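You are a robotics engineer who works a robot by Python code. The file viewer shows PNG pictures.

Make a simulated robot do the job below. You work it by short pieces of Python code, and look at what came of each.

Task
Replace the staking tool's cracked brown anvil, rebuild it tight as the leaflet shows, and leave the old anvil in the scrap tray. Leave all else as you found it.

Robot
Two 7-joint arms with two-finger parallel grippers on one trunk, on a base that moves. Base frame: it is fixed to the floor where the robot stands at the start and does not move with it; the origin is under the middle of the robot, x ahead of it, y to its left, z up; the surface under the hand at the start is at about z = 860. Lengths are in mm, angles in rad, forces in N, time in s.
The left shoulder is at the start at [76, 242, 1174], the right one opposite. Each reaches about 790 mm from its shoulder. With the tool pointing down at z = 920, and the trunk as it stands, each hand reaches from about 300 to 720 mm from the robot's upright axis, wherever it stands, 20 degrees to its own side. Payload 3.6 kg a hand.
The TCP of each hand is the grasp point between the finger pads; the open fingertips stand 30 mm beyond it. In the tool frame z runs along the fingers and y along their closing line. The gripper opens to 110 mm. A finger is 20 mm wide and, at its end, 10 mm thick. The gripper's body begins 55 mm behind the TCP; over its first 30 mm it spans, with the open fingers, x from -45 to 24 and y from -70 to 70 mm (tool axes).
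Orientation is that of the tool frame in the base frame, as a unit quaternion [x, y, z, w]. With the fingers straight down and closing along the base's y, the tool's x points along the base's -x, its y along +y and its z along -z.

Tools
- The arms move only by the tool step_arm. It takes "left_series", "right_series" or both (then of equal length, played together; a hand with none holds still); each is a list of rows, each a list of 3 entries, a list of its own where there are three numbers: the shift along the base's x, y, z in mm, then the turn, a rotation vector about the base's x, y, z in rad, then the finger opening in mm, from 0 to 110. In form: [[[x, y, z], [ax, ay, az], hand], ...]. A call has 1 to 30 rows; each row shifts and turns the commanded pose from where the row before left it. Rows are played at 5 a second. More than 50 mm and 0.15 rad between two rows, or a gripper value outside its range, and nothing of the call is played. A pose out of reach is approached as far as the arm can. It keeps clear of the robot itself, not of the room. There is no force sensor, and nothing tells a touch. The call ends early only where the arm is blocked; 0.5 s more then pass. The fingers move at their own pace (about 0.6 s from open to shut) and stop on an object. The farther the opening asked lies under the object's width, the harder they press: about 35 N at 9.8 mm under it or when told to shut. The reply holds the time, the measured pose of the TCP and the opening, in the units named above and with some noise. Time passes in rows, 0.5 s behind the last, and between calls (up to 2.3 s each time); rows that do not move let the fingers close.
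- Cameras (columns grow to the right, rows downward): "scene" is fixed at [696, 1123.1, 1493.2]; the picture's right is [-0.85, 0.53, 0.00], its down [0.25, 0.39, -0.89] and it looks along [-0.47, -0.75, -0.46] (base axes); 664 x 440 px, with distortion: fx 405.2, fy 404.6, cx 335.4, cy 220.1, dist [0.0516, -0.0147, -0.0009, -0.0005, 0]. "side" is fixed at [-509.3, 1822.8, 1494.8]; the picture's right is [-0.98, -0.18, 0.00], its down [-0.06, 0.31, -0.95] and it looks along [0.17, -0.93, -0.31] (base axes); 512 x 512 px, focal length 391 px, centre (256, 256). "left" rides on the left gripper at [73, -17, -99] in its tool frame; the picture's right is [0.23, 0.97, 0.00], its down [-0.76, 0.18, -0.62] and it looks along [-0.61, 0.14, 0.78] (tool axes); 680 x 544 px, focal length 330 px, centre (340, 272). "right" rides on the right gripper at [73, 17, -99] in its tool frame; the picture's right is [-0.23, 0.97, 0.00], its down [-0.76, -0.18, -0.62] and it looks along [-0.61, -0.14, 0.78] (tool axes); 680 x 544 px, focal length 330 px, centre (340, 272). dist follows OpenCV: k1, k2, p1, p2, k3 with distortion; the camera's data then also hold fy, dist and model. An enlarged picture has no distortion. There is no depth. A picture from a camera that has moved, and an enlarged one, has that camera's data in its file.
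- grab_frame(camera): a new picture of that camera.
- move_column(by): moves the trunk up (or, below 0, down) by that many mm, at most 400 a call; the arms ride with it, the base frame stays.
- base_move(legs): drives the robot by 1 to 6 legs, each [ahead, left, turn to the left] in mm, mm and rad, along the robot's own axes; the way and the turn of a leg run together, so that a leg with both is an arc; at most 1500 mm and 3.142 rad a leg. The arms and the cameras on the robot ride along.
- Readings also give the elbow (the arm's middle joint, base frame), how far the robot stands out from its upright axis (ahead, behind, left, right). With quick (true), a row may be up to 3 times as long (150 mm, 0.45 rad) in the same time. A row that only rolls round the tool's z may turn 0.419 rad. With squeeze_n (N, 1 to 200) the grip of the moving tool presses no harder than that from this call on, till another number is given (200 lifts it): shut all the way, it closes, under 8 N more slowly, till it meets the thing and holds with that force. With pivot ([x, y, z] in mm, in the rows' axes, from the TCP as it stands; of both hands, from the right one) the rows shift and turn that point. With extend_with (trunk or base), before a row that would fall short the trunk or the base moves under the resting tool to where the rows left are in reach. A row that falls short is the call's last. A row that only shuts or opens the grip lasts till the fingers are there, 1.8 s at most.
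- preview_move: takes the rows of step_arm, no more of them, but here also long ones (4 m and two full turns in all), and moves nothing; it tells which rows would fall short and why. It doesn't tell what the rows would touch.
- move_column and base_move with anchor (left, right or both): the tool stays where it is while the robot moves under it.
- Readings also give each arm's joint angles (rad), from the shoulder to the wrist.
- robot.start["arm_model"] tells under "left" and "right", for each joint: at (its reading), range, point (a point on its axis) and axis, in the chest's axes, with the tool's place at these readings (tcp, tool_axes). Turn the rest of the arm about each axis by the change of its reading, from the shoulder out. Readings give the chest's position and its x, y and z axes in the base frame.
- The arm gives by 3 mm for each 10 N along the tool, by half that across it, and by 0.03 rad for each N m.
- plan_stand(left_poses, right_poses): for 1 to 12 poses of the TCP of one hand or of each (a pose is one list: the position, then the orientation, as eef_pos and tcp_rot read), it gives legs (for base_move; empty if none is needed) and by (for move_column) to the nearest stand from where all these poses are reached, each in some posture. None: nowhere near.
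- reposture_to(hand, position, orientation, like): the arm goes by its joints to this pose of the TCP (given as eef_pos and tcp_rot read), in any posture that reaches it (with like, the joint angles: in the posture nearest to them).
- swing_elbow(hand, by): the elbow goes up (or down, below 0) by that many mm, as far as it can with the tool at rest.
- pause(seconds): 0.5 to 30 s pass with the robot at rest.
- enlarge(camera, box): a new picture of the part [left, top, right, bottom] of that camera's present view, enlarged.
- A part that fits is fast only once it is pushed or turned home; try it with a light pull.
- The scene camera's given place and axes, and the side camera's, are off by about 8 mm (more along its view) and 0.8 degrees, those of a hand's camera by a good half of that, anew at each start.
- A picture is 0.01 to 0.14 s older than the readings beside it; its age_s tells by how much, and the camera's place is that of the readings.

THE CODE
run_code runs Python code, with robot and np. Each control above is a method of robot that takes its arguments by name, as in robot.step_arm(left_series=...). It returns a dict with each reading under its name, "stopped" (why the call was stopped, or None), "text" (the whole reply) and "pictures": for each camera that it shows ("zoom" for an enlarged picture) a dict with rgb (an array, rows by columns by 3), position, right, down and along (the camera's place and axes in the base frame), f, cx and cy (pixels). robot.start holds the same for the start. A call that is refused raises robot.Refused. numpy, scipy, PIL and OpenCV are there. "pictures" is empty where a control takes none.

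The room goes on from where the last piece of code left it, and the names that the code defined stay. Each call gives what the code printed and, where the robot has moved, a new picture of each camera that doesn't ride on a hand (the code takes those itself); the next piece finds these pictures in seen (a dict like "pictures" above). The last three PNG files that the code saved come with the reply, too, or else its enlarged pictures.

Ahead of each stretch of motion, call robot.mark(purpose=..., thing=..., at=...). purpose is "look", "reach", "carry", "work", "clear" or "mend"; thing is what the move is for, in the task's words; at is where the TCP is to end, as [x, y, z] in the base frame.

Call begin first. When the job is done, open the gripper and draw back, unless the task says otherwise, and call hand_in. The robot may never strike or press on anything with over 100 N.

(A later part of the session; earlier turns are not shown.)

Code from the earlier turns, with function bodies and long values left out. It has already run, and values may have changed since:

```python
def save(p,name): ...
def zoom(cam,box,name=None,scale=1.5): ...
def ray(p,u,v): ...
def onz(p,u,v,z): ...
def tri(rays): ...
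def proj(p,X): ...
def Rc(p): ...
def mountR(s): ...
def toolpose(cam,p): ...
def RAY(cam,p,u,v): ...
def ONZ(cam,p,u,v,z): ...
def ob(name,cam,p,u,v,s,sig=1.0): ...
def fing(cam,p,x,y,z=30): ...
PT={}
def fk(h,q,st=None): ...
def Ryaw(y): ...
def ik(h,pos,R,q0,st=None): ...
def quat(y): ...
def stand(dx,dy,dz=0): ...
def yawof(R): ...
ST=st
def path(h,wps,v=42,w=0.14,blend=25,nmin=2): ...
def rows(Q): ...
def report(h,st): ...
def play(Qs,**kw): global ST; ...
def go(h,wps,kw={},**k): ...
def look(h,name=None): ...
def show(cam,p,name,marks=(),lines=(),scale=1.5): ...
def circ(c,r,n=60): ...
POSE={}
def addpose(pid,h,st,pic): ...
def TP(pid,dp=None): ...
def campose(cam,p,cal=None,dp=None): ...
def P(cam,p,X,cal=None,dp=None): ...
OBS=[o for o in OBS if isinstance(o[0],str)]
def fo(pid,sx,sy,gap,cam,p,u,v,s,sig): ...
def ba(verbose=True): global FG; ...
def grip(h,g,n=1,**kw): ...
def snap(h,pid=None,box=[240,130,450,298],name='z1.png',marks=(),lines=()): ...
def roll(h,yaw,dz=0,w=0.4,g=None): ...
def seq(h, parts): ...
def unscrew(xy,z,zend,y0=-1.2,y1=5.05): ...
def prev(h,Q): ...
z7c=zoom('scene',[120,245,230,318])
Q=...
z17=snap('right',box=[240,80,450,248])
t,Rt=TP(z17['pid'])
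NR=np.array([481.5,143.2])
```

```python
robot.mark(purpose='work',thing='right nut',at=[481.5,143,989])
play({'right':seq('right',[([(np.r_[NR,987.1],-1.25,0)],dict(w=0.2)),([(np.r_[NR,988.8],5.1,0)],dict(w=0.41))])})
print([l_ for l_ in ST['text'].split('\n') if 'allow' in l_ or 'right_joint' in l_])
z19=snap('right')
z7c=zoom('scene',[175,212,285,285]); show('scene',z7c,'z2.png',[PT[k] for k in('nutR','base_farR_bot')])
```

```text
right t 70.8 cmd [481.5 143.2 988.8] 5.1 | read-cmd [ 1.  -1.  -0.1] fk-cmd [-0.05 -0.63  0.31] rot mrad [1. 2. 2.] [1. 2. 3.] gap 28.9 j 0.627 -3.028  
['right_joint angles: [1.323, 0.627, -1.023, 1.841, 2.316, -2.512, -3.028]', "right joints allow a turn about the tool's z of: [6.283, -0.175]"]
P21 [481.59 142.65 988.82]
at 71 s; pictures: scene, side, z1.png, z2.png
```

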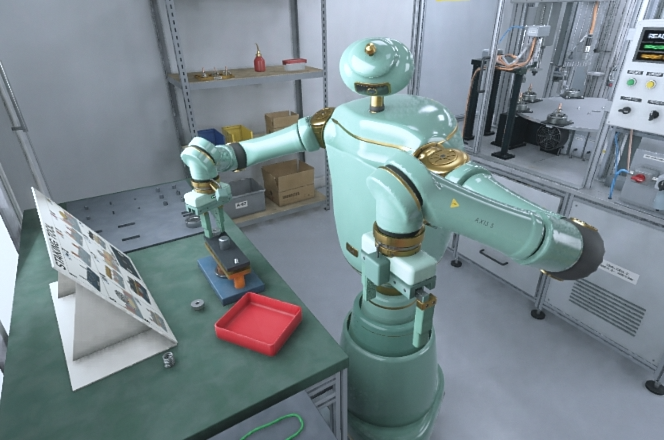

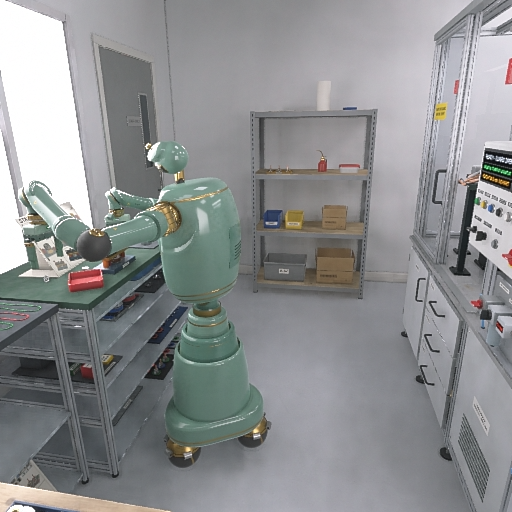

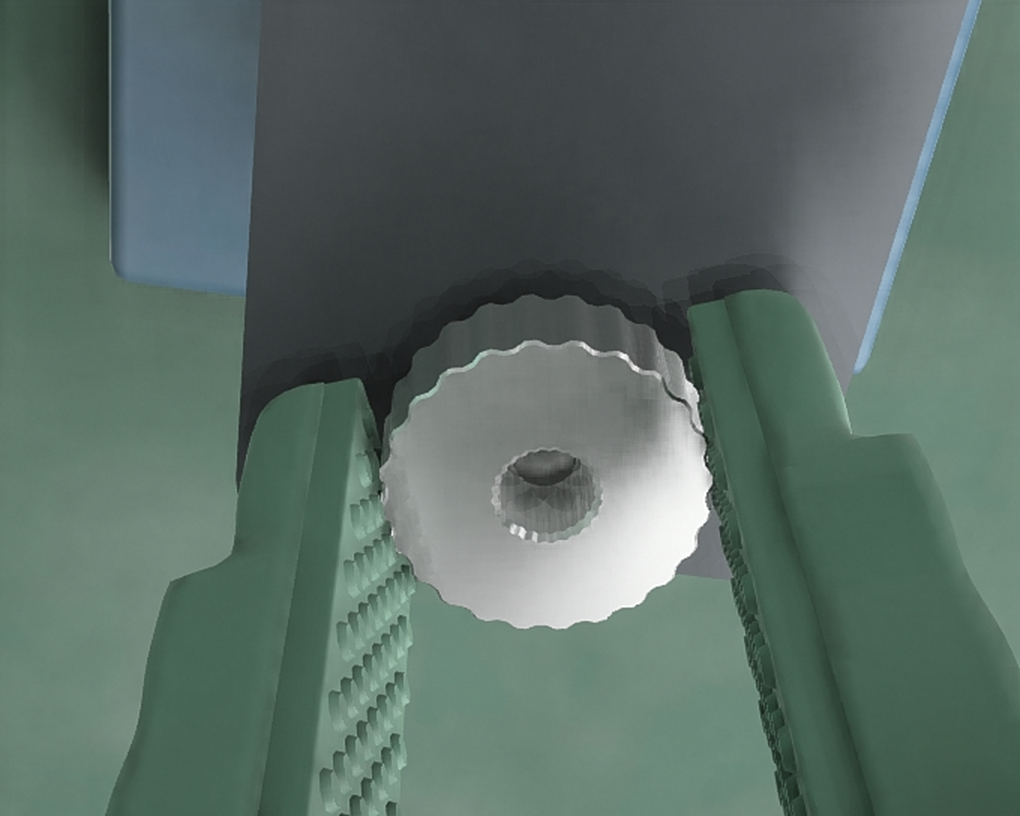

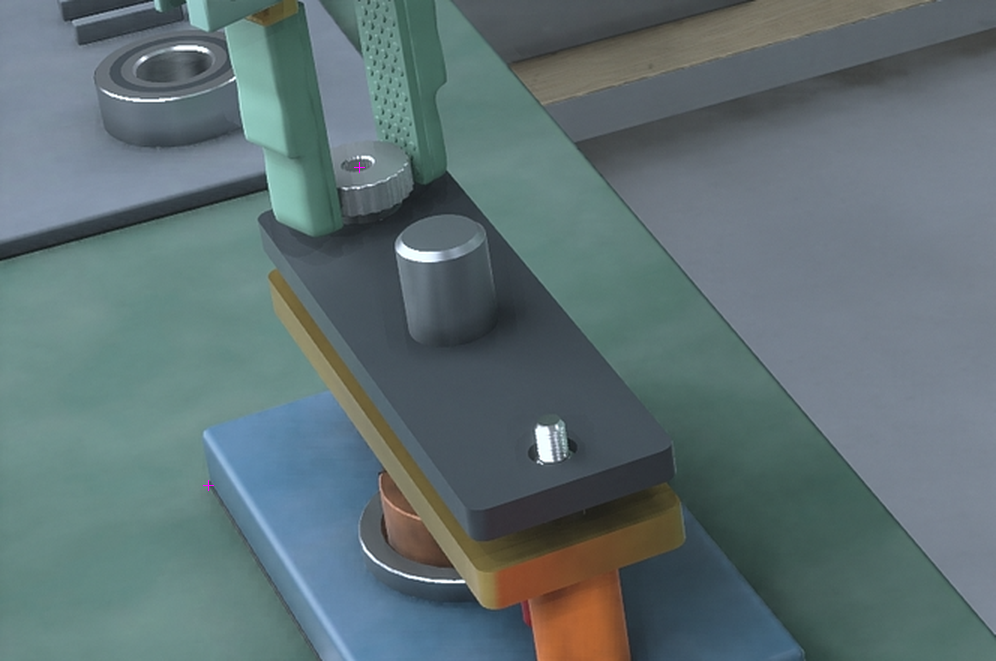

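```python
unscrew(NR,987.6,990.2,-1.65,5.0)
unscrew(NR,989.0,991.7,-1.65,5.0)
unscrew(NR,990.5,997.5,-1.65,5.0)
z20=snap('right')
z7c=zoom('scene',[175,212,285,285]); show('scene',z7c,'z2.png',[PT[k] for k in('nutR','base_farR_bot')])
```

```text
right t 76.1 cmd [481.5 143.2 987.6] -1.65 | read-cmd [ 1.  -1.2  1.2] fk-cmd [-1.08 -0.81  2.01] rot mrad [-3.  3. -4.] [-0.  4. -3.] gap 28.9 j 0.534 3.014  
right t 80.3 cmd [481.5 143.2 990.2] 5.0 | read-cmd [ 0.6 -0.7 -0.4] fk-cmd [ 0.2  -1.13  0.74] rot mrad [-4. -2.  3.] [-2. -2.  4.] gap 28.9 j 0.656 -2.99  
right t 85.6 cmd [481.5 143.2 989. ] -1.65 | read-cmd [-0.7 -0.2  1. ] fk-cmd [0.59 0.32 1.69] rot mrad [-3.  6. -4.] [-2.  4. -3.] gap 28.4 j 0.52 3.002  
right t 89.7 cmd [481.5 143.2 991.7] 5.0 | read-cmd [-0.8  1.  -1.6] fk-cmd [ 0.02 -0.57  0.33] rot mrad [ 5.  4. -1.] [ 6.  3. -3.] gap 28.4 j 0.653 -2.978  
right t 95.0 cmd [481.5 143.2 990.5] -1.65 | read-cmd [-0.4 -0.8  0. ] fk-cmd [ 0.08 -1.41  1.35] rot mrad [ 3.  3. -1.] [ 2.  2. -1.] gap 28.7 j 0.531 3.0  
right t 99.3 cmd [481.5 143.2 997.5] 5.0 | read-cmd [-0.5 -1.2  1.2] fk-cmd [-1.49 -2.63  0.76] rot mrad [-0.  3.  1.] [-1.  2.  0.] gap 28.7 j 0.658 -2.971  
P22 [480.73 141.31 998.33]
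at 99 s; pictures: scene, side, z1.png, z2.png
```

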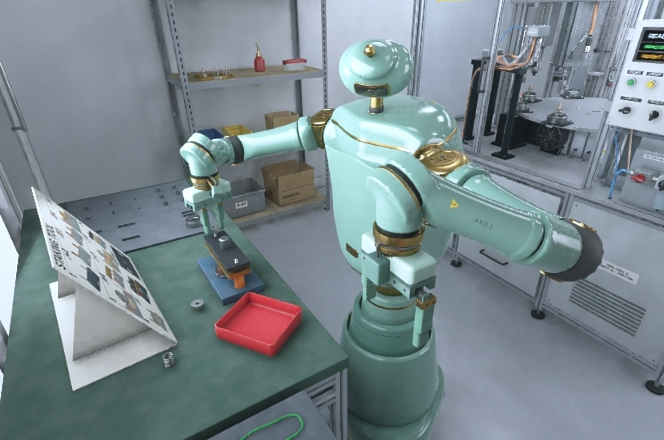

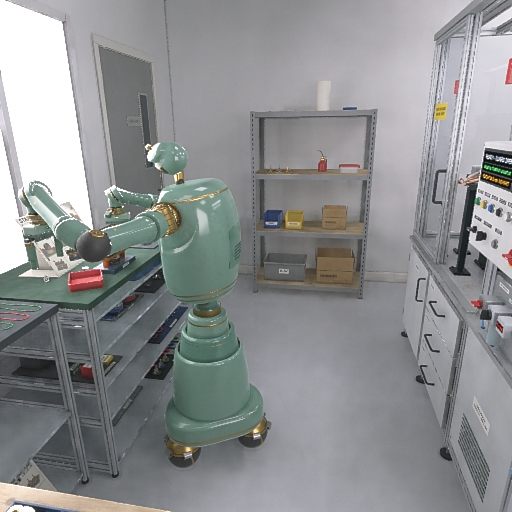

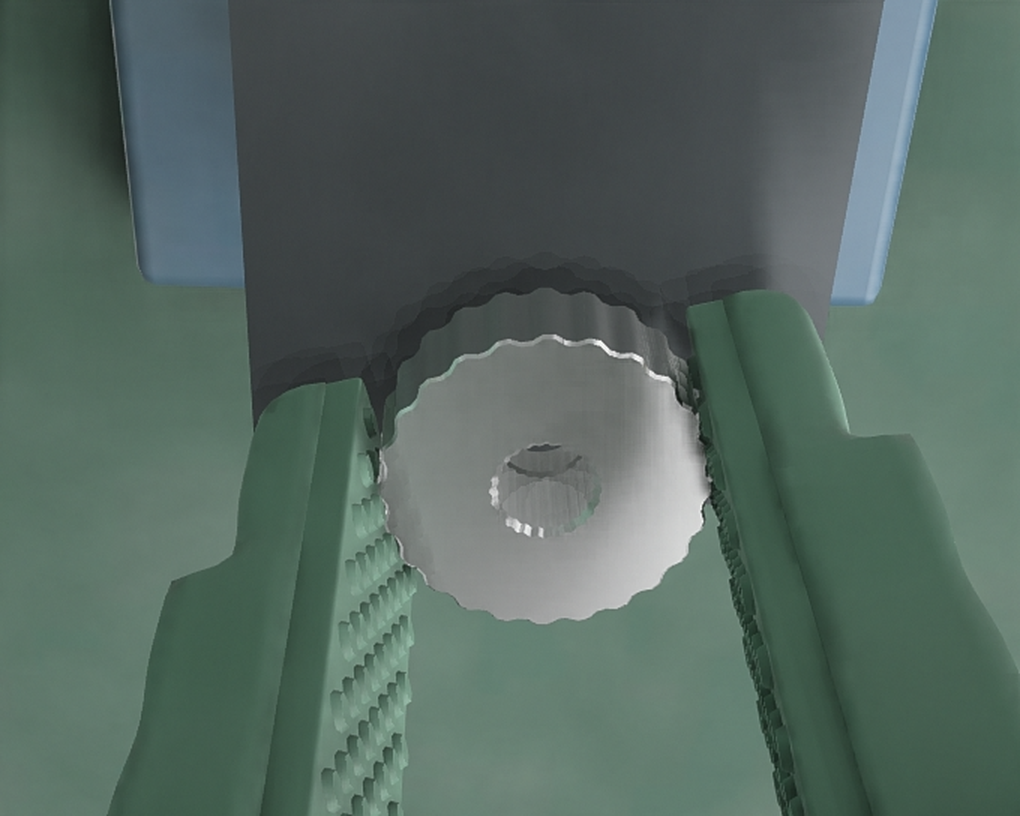

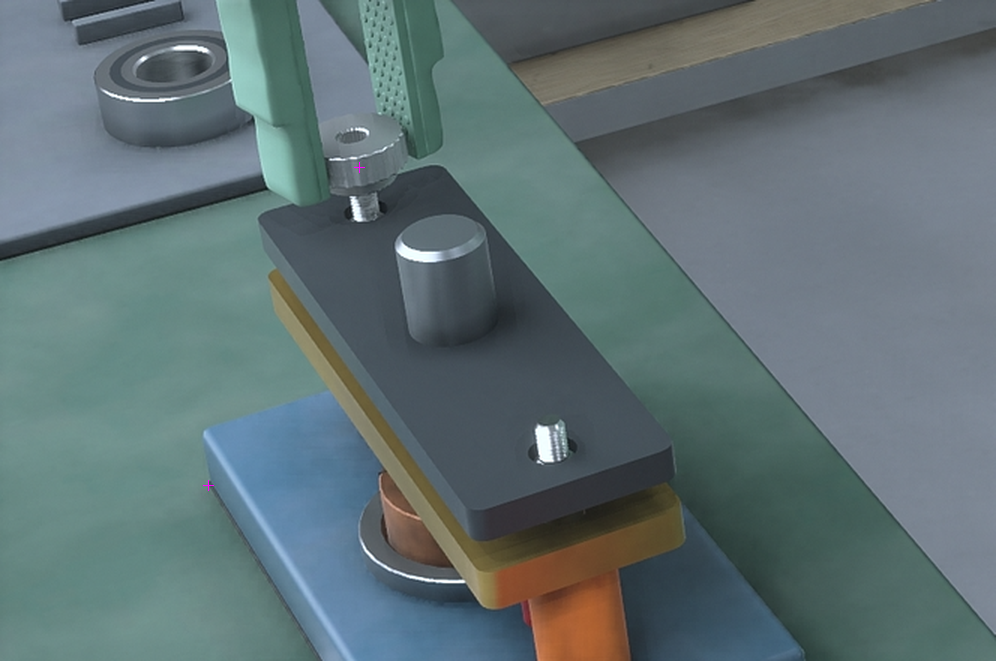

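```python
robot.mark(purpose='carry',thing='right nut',at=[480,45,893])
Q=seq('right',[([([481.5,143,1016],4.95,0),([480,45,1003],4.0,0),([480,45,905],3.35,0),([480,45,893],3.3,0)],dict(w=0.148,blend=30))])
if prev('right',Q): play({'right':Q})
robot.mark(purpose='clear',thing='right nut',at=[480,45,930])
grip('right',46)
z21=snap('right',name='z2.png')
robot.mark(purpose='reach',thing='top plate',at=[479.8,221,1030])
Q=seq('right',[([([480,45,1035],3.25,46),([479.8,221,1040],3.16,44),([479.8,221,1028],3.16,44)],dict(w=0.148,blend=45))])
if prev('right',Q): play({'right':Q})
z22=snap('right',box=[140,40,560,376]); t,Rt=TP(z22['pid']); show('right',z22,'z1.png',[PT['knob'],t+Rt[:,2]*(t[2]-983)])
```

```text
preview 14 rows: every row is in reach
right t 102.4 cmd [480.  45. 893.] 3.3 | read-cmd [-3.  -2.2  0.4] fk-cmd [-2.46 -2.49  1.59] rot mrad [ 6. -2. -0.] [4. 1. 2.] gap 28.7 j 0.935 -1.826  
right t 103.0 cmd [480.  45. 893.] 3.3 | read-cmd [-2.9 -1.7  0.3] fk-cmd [-2.25 -1.93  1.46] rot mrad [ 6.  0. -0.] [4. 1. 1.] gap 45.6 j 0.934 -1.824  
P23 [477.64  43.17 893.83]
preview 10 rows: every row is in reach
right t 105.5 cmd [ 479.8  221.  1028. ] 3.16 | read-cmd [ 0.9 -1.3  1.1] fk-cmd [-0.27 -1.05  3.14] rot mrad [-2.  4.  2.] [-3.  2.  1.] gap 44.8 j 0.487 -1.171  
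P24 [ 479.8   220.01 1029.96]
at 105 s; pictures: scene, side, z2.png, z1.png
```

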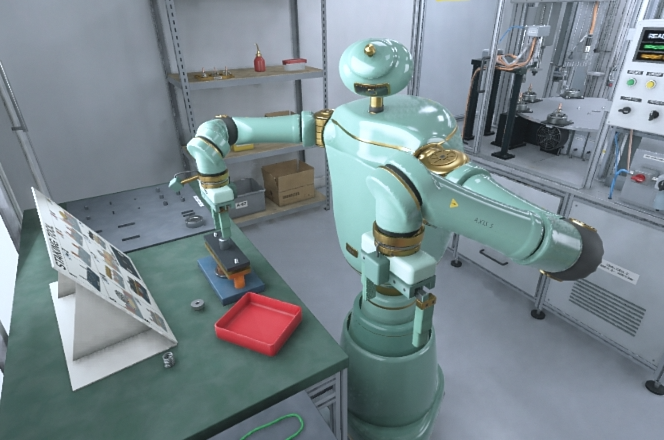

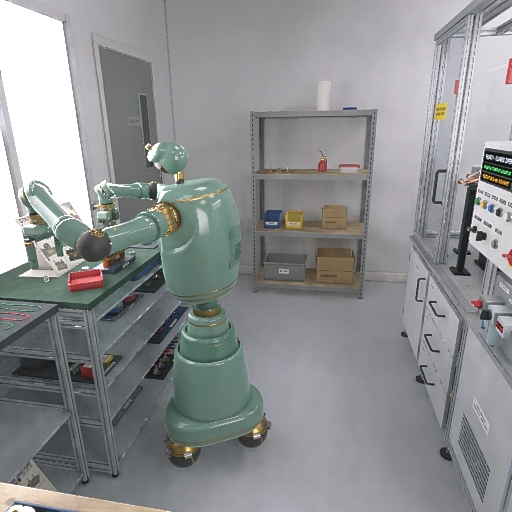

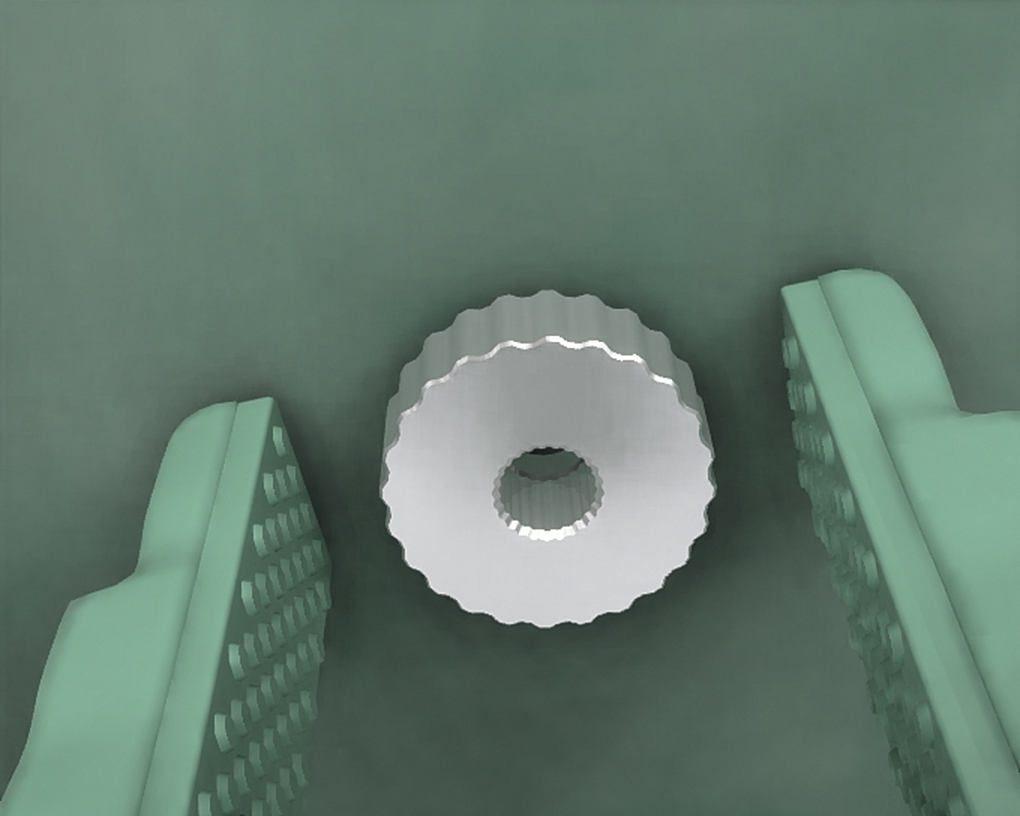

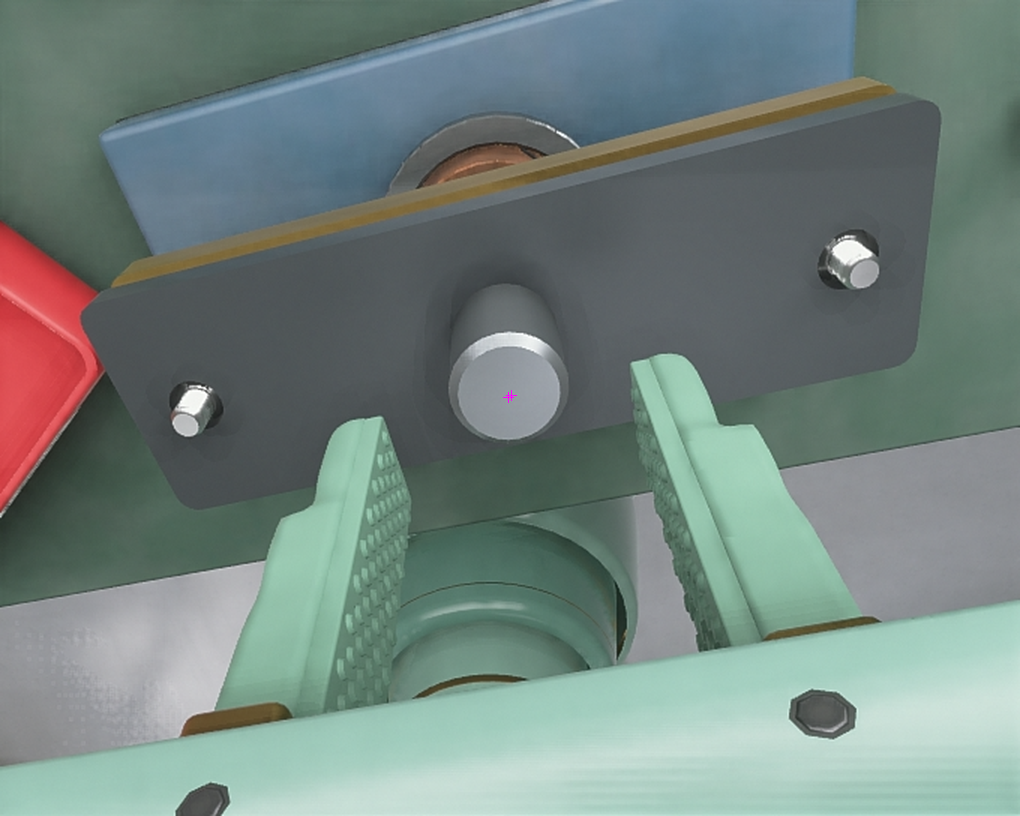

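```python
ob('knob','right',z22,509,393,1.5)
print('studs',ONZ('right',z22,186.5/1.5,424.5/1.5,963.5),ONZ('right',z22,863.5/1.5,274.5/1.5,963.5))
print('holes',ONZ('right',z22,196/1.5,409/1.5,953),ONZ('right',z22,849.5/1.5,259.5/1.5,953))
play({'right':seq('right',[([([480.0,221.5,986.0],3.16,36)],dict(v=16)),('grip',0)])})
z23=snap('right',box=[110,60,570,428])
```

```text
studs [478.96 298.06 963.5 ] [482.18 143.07 963.5 ]
holes [477.87 299.27 953.  ] [481.84 142.21 953.  ]
right t 107.6 cmd [480.  221.5 986. ] 3.16 | read-cmd [-0.3 -2.1  1.3] fk-cmd [-0.71 -1.83  2.61] rot mrad [-0.  4. -0.] [ 0.  2. -2.] gap 24.8 j 0.494 -1.201  
P25 [479.77 219.67 987.96]
at 108 s; pictures: scene, side, z1.png
```

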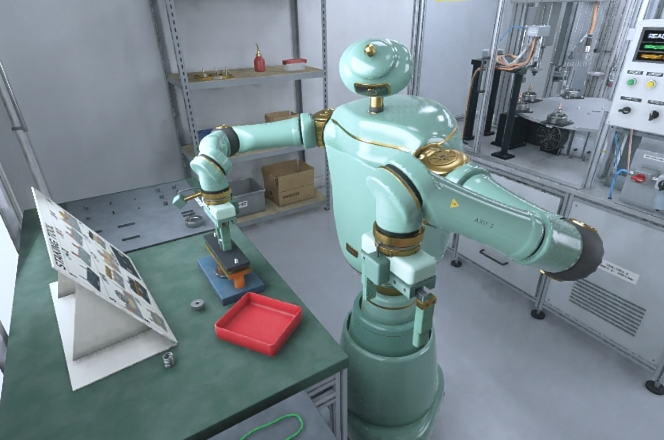

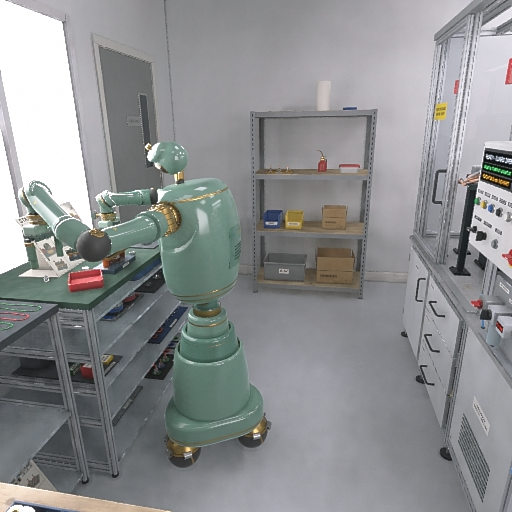

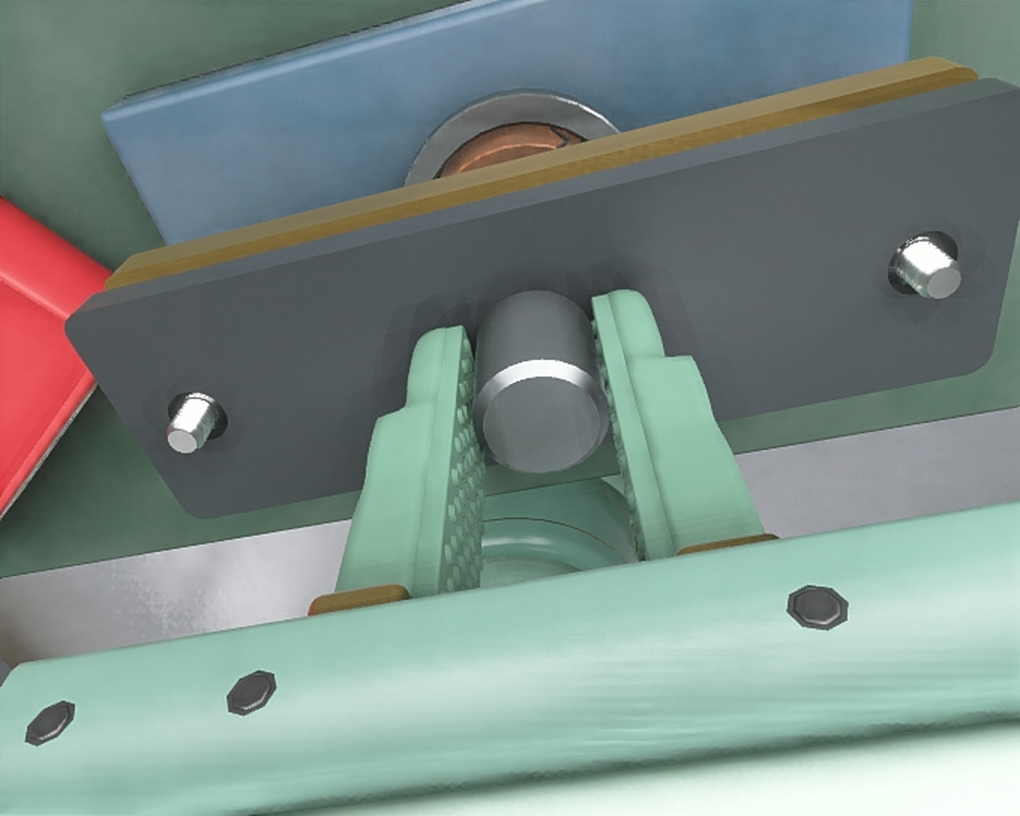

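```python
robot.mark(purpose='carry',thing='top plate',at=[590,150,905])
go('right',[([480.0,221.5,1030.0],3.16,0)],v=12)
z24=snap('right',box=[110,60,570,428])
z7c=zoom('scene',[175,212,285,285]); show('scene',z7c,'z2.png')
```

```text
right t 109.1 cmd [ 480.   221.5 1030. ] 3.16 | read-cmd [-1.4 -0.7 -0.2] fk-cmd [-1.35 -1.22 -0.35] rot mrad [-0.  6. -0.] [-1.  6. -2.] gap 24.8 j 0.489 -1.169  
P26 [ 479.05  220.51 1029.84]
at 109 s; pictures: scene, side, z1.png, z2.png
```

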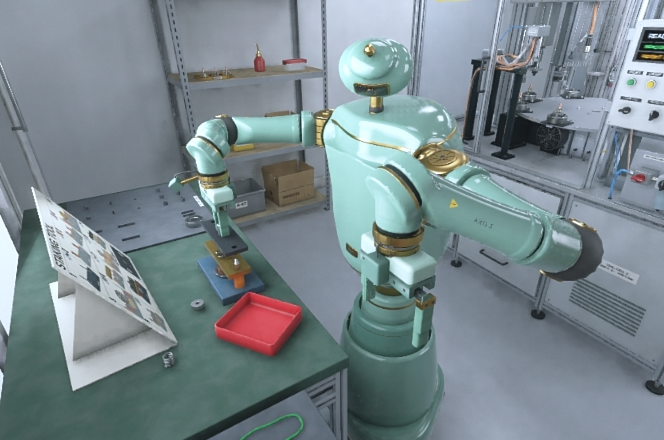

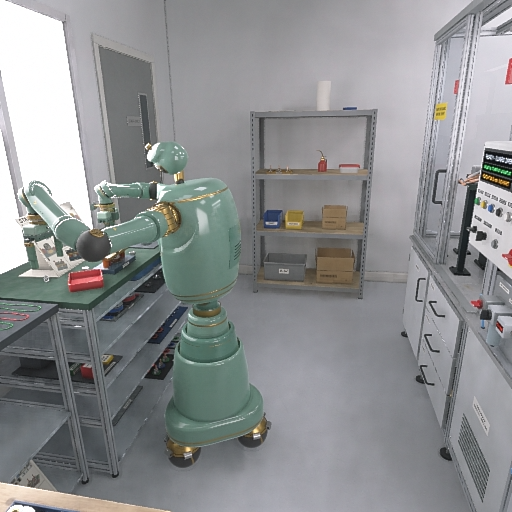

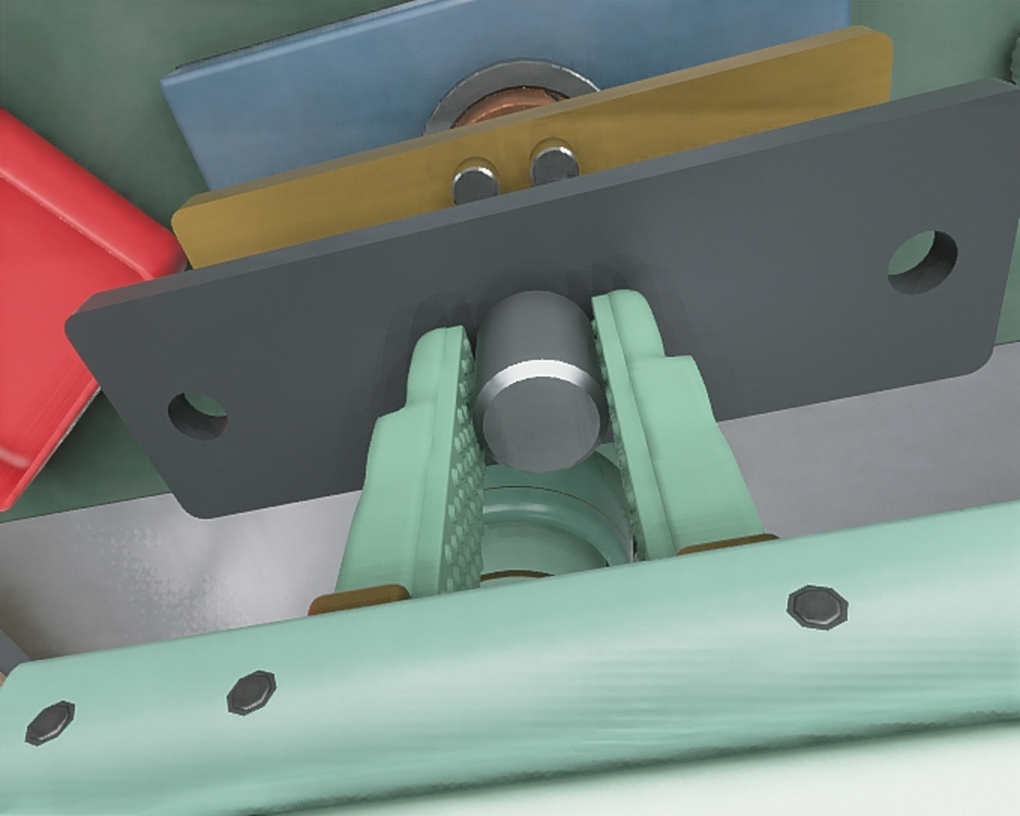

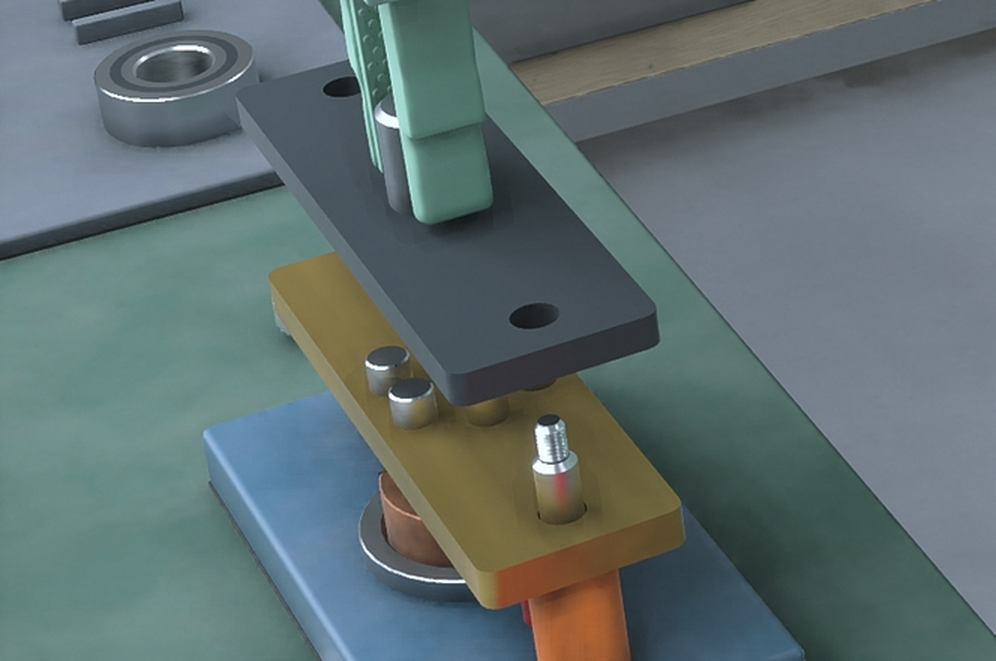

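```python
Q=seq('right',[([([590,150,1030],3.16,0),([590,150,925],3.16,0)],dict(blend=45,v=35)),([([590,150,904.5],3.16,0)],dict(v=9))])
Q=path('right',[([590,150,1030],3.16,0),([590,150,915],3.16,0)],blend=45,v=35)
Q=np.vstack([Q,Q[-1]+[0,0,-6,0,0],Q[-1]+[0,0,-10.5,0,0]])
if prev('right',Q): play({'right':Q})
z25=snap('right',box=[110,60,570,428])
z7c=zoom('scene',[130,222,285,325]); show('scene',z7c,'z2.png')
```

```text
preview 11 rows: every row is in reach
right t 111.7 cmd [590.  150.  904.5] 3.16 | read-cmd [ 0.5 -1.3 -2.3] fk-cmd [ 0.88 -2.45 -1.39] rot mrad [-0.  4. -0.] [ 0.  3. -3.] gap 24.8 j 0.435 -1.765  
P27 [590.82 147.95 902.81]
at 112 s; pictures: scene, side, z1.png, z2.png
```

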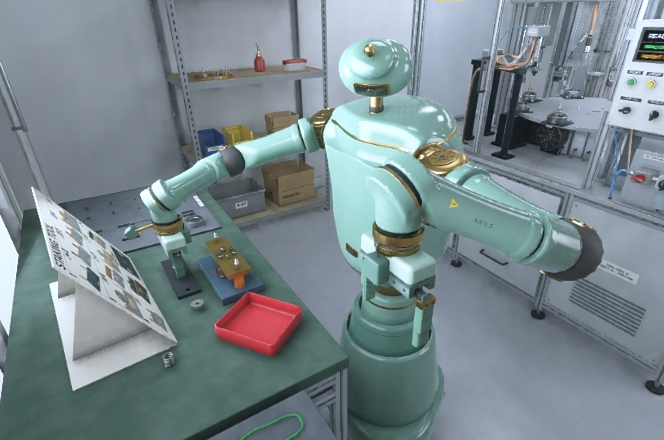

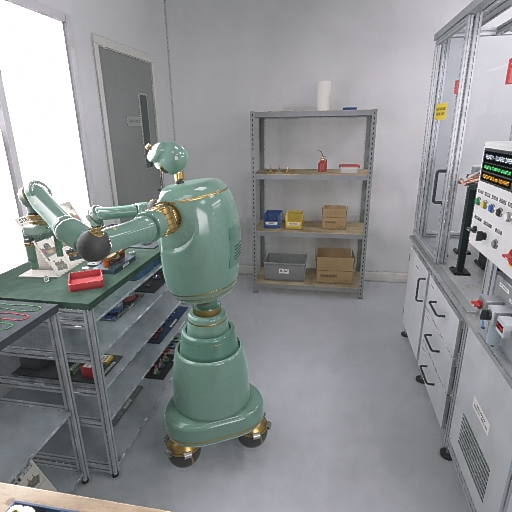

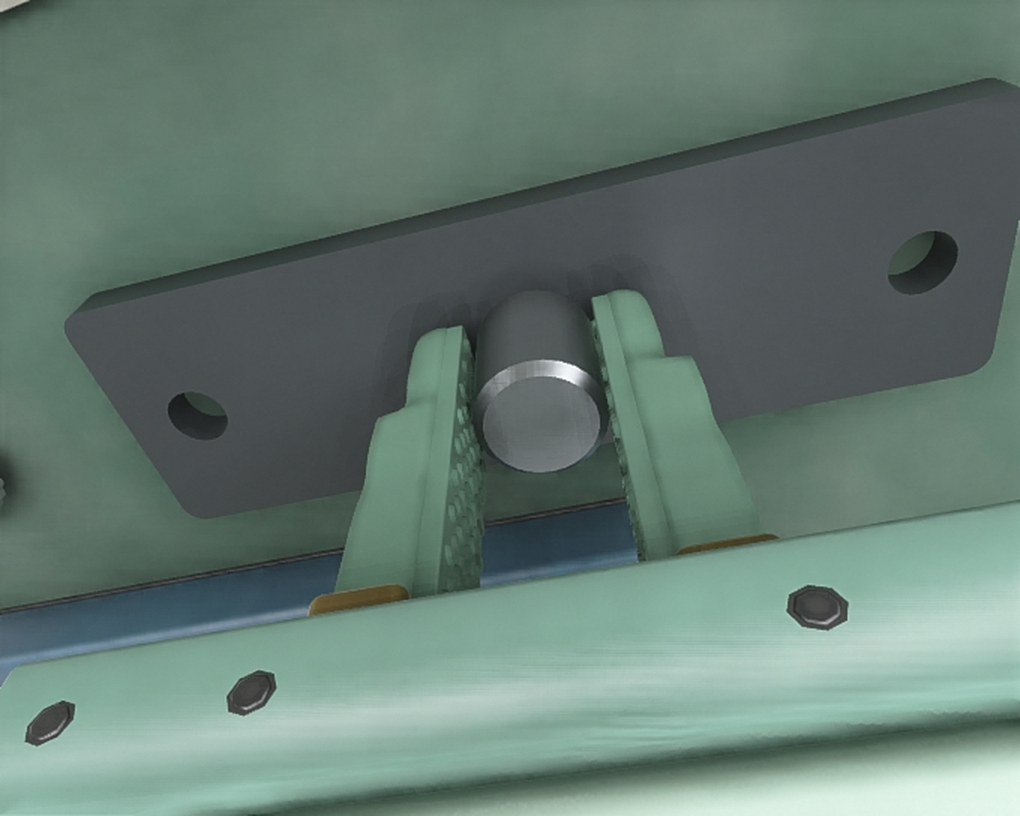

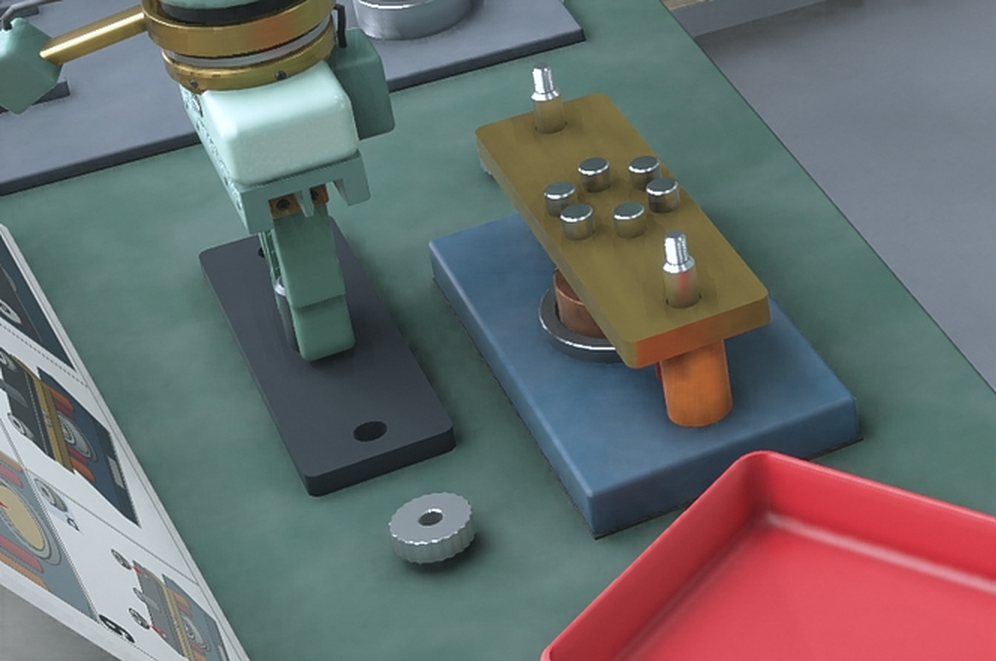

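```python
zprev=ST['right_eef_pos'][2]
go('right',[([590,150,902],3.16,0)])
print('sank',zprev-ST['right_eef_pos'][2])
ref2=zoom('scene',[175,222,285,295]); show('scene',ref2,'z2.png',scale=2)
```

```text
right t 112.3 cmd [590. 150. 902.] 3.16 | read-cmd [ 1.  -1.9  1.7] fk-cmd [ 0.26 -1.97  0.96] rot mrad [-0.  4. -0.] [ 2.  3. -3.] gap 24.8 j 0.436 -1.765  
sank -1.5
at 112 s; pictures: scene, side, z2.png
```

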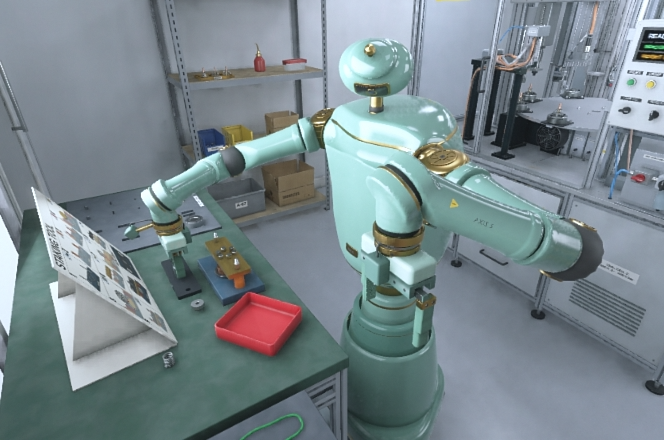

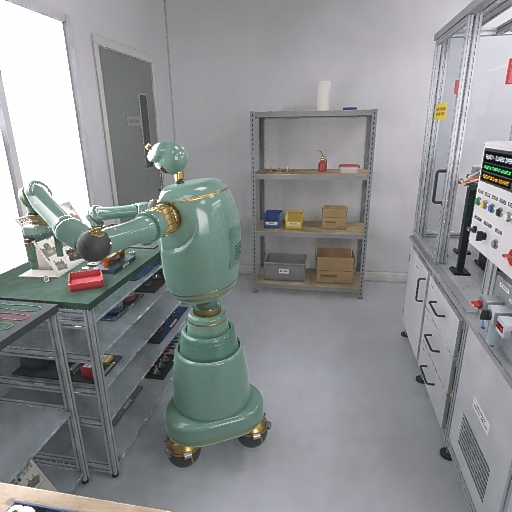

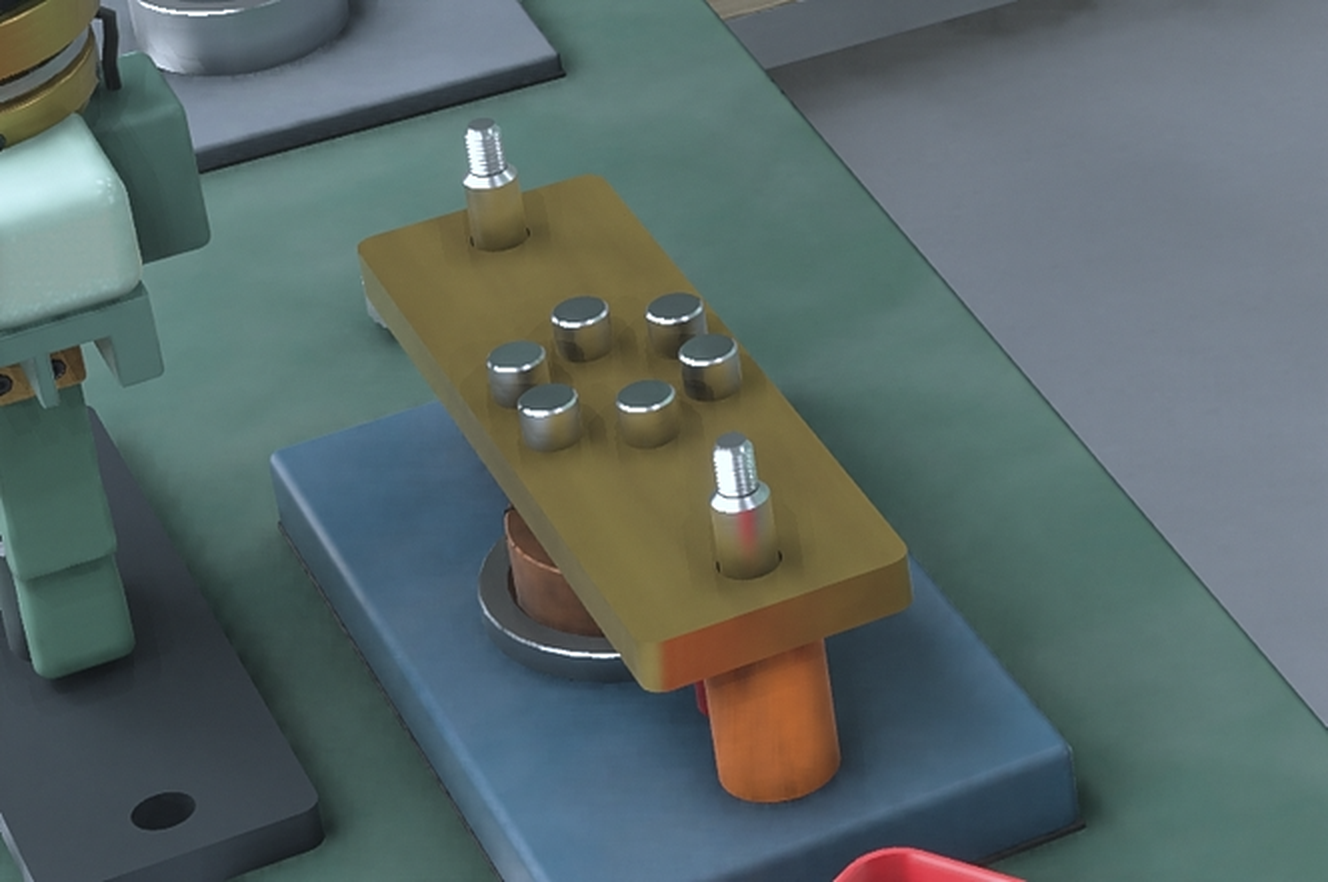

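```python
def zat(cam,p,u,v,xy):
    o,d=RAY(cam,p,u,v); s=((np.array(xy)-o[:2])@d[:2])/(d[:2]@d[:2]); return o+d*s
for k,a,xy in (('studL',(732,441),(477.9,298.2)),('plateL',(749,560),(477.9,298.2)),('studR',(481,124),(481.2,142.4)),('plateR',(499,235),(481.2,142.4)),('spacer foot',(779,768),(477.9,298.2))):
    print(k,zat('scene',ref2,(a[0]+.5)/2,(a[1]+.5)/2,xy))
a=ONZ('scene',ref2,660/2,642/2,935); print(a,zat('scene',ref2,664/2,691/2,a[:2]))
for uv in ((580,310),(675,305),(708,348),(646,394),(548,398),(516,355)): print(ONZ('scene',ref2,uv[0]/2,uv[1]/2,944))
robot.mark(purpose='clear',thing='top plate',at=[590,150,945])
grip('right',42)
z26=snap('right',box=[110,60,570,428],name=None)
robot.mark(purpose='reach',thing='guide plate with its punches',at=[479.5,220.3,1020])
QR=path('right',[([590,150,1020],3.1,50),([500,0,1050],1.6,76)],blend=45,w=0.148)
QL=path('left',[([450,420,1075],-1.0,85),([479.5,220.3,1045],-1.55,76),([479.5,220.3,1015],-1.55,76)],blend=60,w=0.148,v=38)
print(len(QR),len(QL))
n=max(len(QR),len(QL)); pad=lambda Q:np.vstack([Q]+[Q[-1:]]*(n-len(Q)))
print(np.linalg.norm(pad(QR)[:,:2]-pad(QL)[:,:2],axis=1).round())
t_=robot.preview_move(left_series=rows(pad(QL)),right_series=rows(pad(QR)))['text']; print(t_)
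if 'every row' in t_:
    play({'left':QL,'right':QR})
    z27=snap('left',box=[130,0,550,336])
```

```text
studL [477.55 298.3  962.78]
plateL [477.66 298.26 934.03]
studR [480.9  142.47 963.23]
plateR [481.09 142.43 934.33]
spacer foot [477.82 298.22 881.86]
[502.84 317.5  935.  ] [503.55 317.33 923.31]
[479.81 200.45 944.  ]
[461.64 209.68 944.  ]
[461.54 230.73 944.  ]
[478.82 241.38 944.  ]
[496.84 231.66 944.  ]
[497.29 211.09 944.  ]
right t 112.9 cmd [590. 150. 902.] 3.16 | read-cmd [ 0.3 -1.2 -2.3] fk-cmd [-1.43 -2.29 -1.21] rot mrad [-0.  4. -0.] [ 1.  4. -4.] gap 41.9 j 0.435 -1.768  
P28 [589.73 148.31 900.06]
16 19
[652. 637. 605. 571. 545. 520. 495. 470. 445. 420. 396. 372. 349. 326. 298. 265. 231. 221. 221.]
every row is in reach
left t 117.8 cmd [ 479.5  220.3 1015. ] -1.55 | read-cmd [-2.   2.6 -0.5] fk-cmd [-3.12  1.92  2.05] rot mrad [3. 3. 5.] [5. 2. 4.] gap 75.9 j -0.164 0.637  
right t 117.8 cmd [ 500.    0. 1050.] 1.6 | read-cmd [-0.3 -1.9 -1.6] fk-cmd [-1.99 -0.97 -1.72] rot mrad [ 3. -6. -4.] [ 2. -3. -2.] gap 75.9 j 1.007 -0.18  
P29 [ 477.    222.33 1016.04]
at 118 s; pictures: scene, side, z1.png
```

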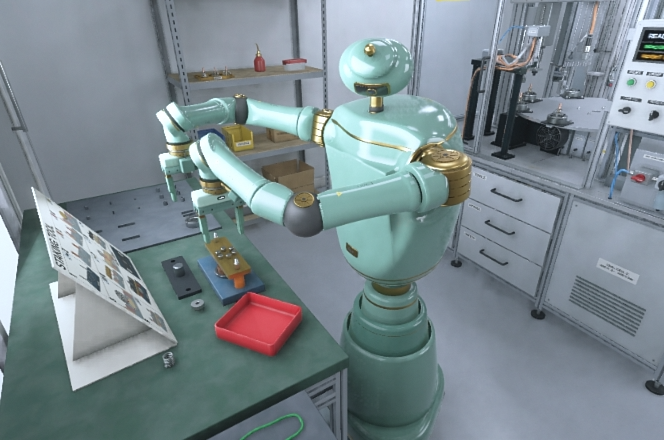

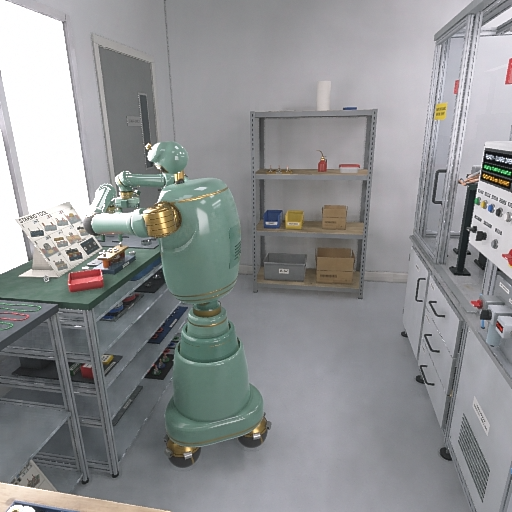

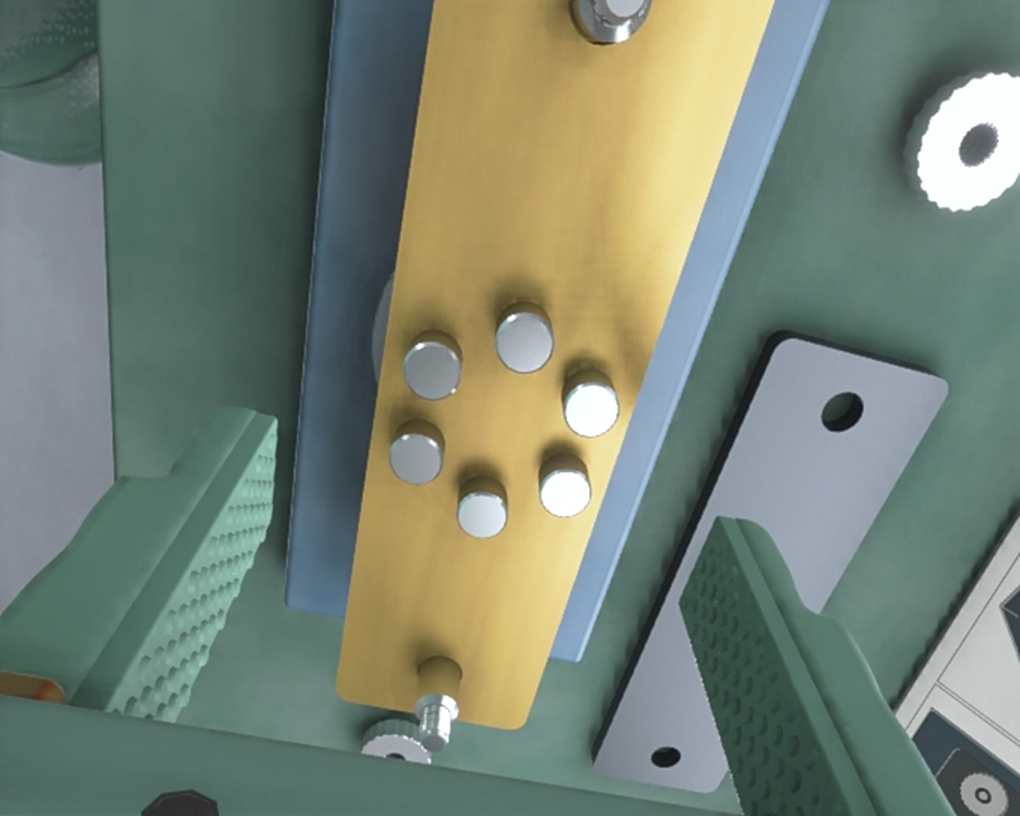

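```python
for k,a,b in (('h1',(580,310),(482,514)),('h2',(675,305),(416,457)),('h3',(708,348),(432,370)),('h4',(646,394),(524,343)),('h5',(548,398),(591,409)),('h6',(516,355),(565,492))):
    ob(k,'scene',ref2,*a,2,1); ob(k,'left',z27,*b,1.5,0.8)
ob('studL','scene',ref2,732,441,2);ob('studL','left',z27,622,2,1.5,2);ob('studL','right',z22,186,424,1.5,.7);ob('studL','right',z23,181,441,1.5,.7)
ob('studR','scene',ref2,481,124,2);ob('studR','left',z27,433,742,1.5,1);ob('studR','right',z22,863,274,1.5,.7);ob('studR','right',z23,942,284,1.5,.7)
fo(z27['pid'],1,-1,75.9,'left',z27,277,418,1.5,1);fo(z27['pid'],1,1,75.9,'left',z27,719,516,1.5,1);fo(z27['pid'],-1,1,75.9,'left',z27,680,604,1.5,1.5)
ob('tpH1','left',z27,842,411,1.5);ob('tpH1','right',z26,198,416,1.5,2);ob('tpH1','scene',ref2,163,810,2)
used={o[2].get('pid') for o in OBS}|{o[0][0] for o in OBS if not isinstance(o[0],str)}
def ba2(verbose=True):
    global POSE
    used={o[2].get('pid') for o in OBS}|{o[0][0] for o in OBS if not isinstance(o[0],str)}
    full=POSE; POSE={k:v for k,v in full.items() if k in used}
    try: ba(verbose)
    finally: POSE=full
ba2()
print('centre',np.mean([PT['h%d'%i] for i in range(1,7)],0),(PT['studL']+PT['studR'])/2,PT['studL']-PT['studR'],TP(z27['pid'])[0])
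for uv in ((433,0),(337,690),(774,0),(530,718)): print(ONZ('left',z27,uv[0]/1.5,uv[1]/1.5,934))
zs2=zoom('side',[85,225,145,285],'z2.png',2)
```

```text
scene [ -2.1   -0.02 -13.96  -0.61  -9.7    6.31]
side [ 1.93  9.3  -5.76 -1.11 -3.68 15.21]
left [ 1.56  4.6   4.18  5.05 10.3  -1.44]
right [-6.32  4.16 -3.74 11.04  4.29  1.63]
[ 9.77  0.75 30.04]
{'L0': array([ 0.15,  0.17, -0.07,  0.14,  0.42,  0.19]), 'R0': array([-0.08,  0.06, -0.25,  0.27,  0.33,  0.35]), 'L1': array([-0.1 ,  0.05,  0.03, -0.  ,  0.02, -0.04]), 'R1': array([ 0.24, -0.29,  0.03, -0.13, -0.26, -0.19]), 'R2': array([-0.3 ,  0.29, -0.09,  0.17,  0.17, -0.09]), 'R3': array([ 0.23, -0.33,  0.16, -0.03, -0.05, -0.02]), 'P19': array([-0.22,  0.02, -0.02,  0.01,  0.07,  0.  ]), 'P24': array([-0.45, -0.27,  0.16, -0.19,  0.17,  0.06]), 'P25': array([ 0.06, -0.08, -0.61, -0.05, -0.01,  0.02]), 'P28': array([-0.08,  0.17,  0.15,  0.11,  0.02,  0.04]), 'P29': array([ 0.62,  0.16,  0.46, -0.2 , -0.21, -0.17])}
anvilN [ 480.46 -121.96  887.  ]
base_farL [530.52 325.36 880.02]
base_farL_bot [532.28 326.55 860.17]
base_farR_bot [536.55 115.42 859.  ]
base_nearL [423.73 324.4  881.12]
base_nearL_bot [422.22 324.27 860.3 ]
base_nearR_bot [426.79 113.3  858.89]
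boardc [410.78 -61.46 860.39]
h1 [479.88 200.72 943.6 ]
h2 [462.01 211.27 944.44]
h3 [461.61 231.   943.68]
h4 [478.94 241.25 943.46]
h5 [496.9  231.46 943.35]
h6 [497.32 211.1  943.43]
knob [479.55 220.14 982.39]
nutL [477.88 298.17 967.69]
nutR [481.16 142.14 968.01]
s2 [ 468.12 -400.98  882.16]
s3 [ 468.84 -332.17  881.63]
s5 [ 527.95 -402.06  881.61]
s6 [ 528.42 -332.07  881.69]
studL [478.   298.05 962.73]
studR [481.19 142.29 962.63]
top_farL [504.61 314.51 952.56]
top_nearL [449.57 311.45 952.29]
top_nearR [453.25 127.65 953.48]
tpH1 [588.68 225.61 868.78]
res labHT side [-0.31  2.38]
res ('L0', 1, -1, 110) side [2.06 0.28]
res studL left [ 1.51 -5.18]
res ('P29', 1, 1, 75.9) left [-1.56 -0.78]
centre [479.45 221.13 943.66] [479.59 220.17 962.68] [ -3.19 155.76   0.1 ] [ 477.62  222.49 1016.5 ]
[448.92 290.48 934.  ]
[452.89 128.97 934.  ]
[506.46 305.78 934.  ]
[511.06 132.59 934.  ]
at 118 s; pictures: z2.png
```

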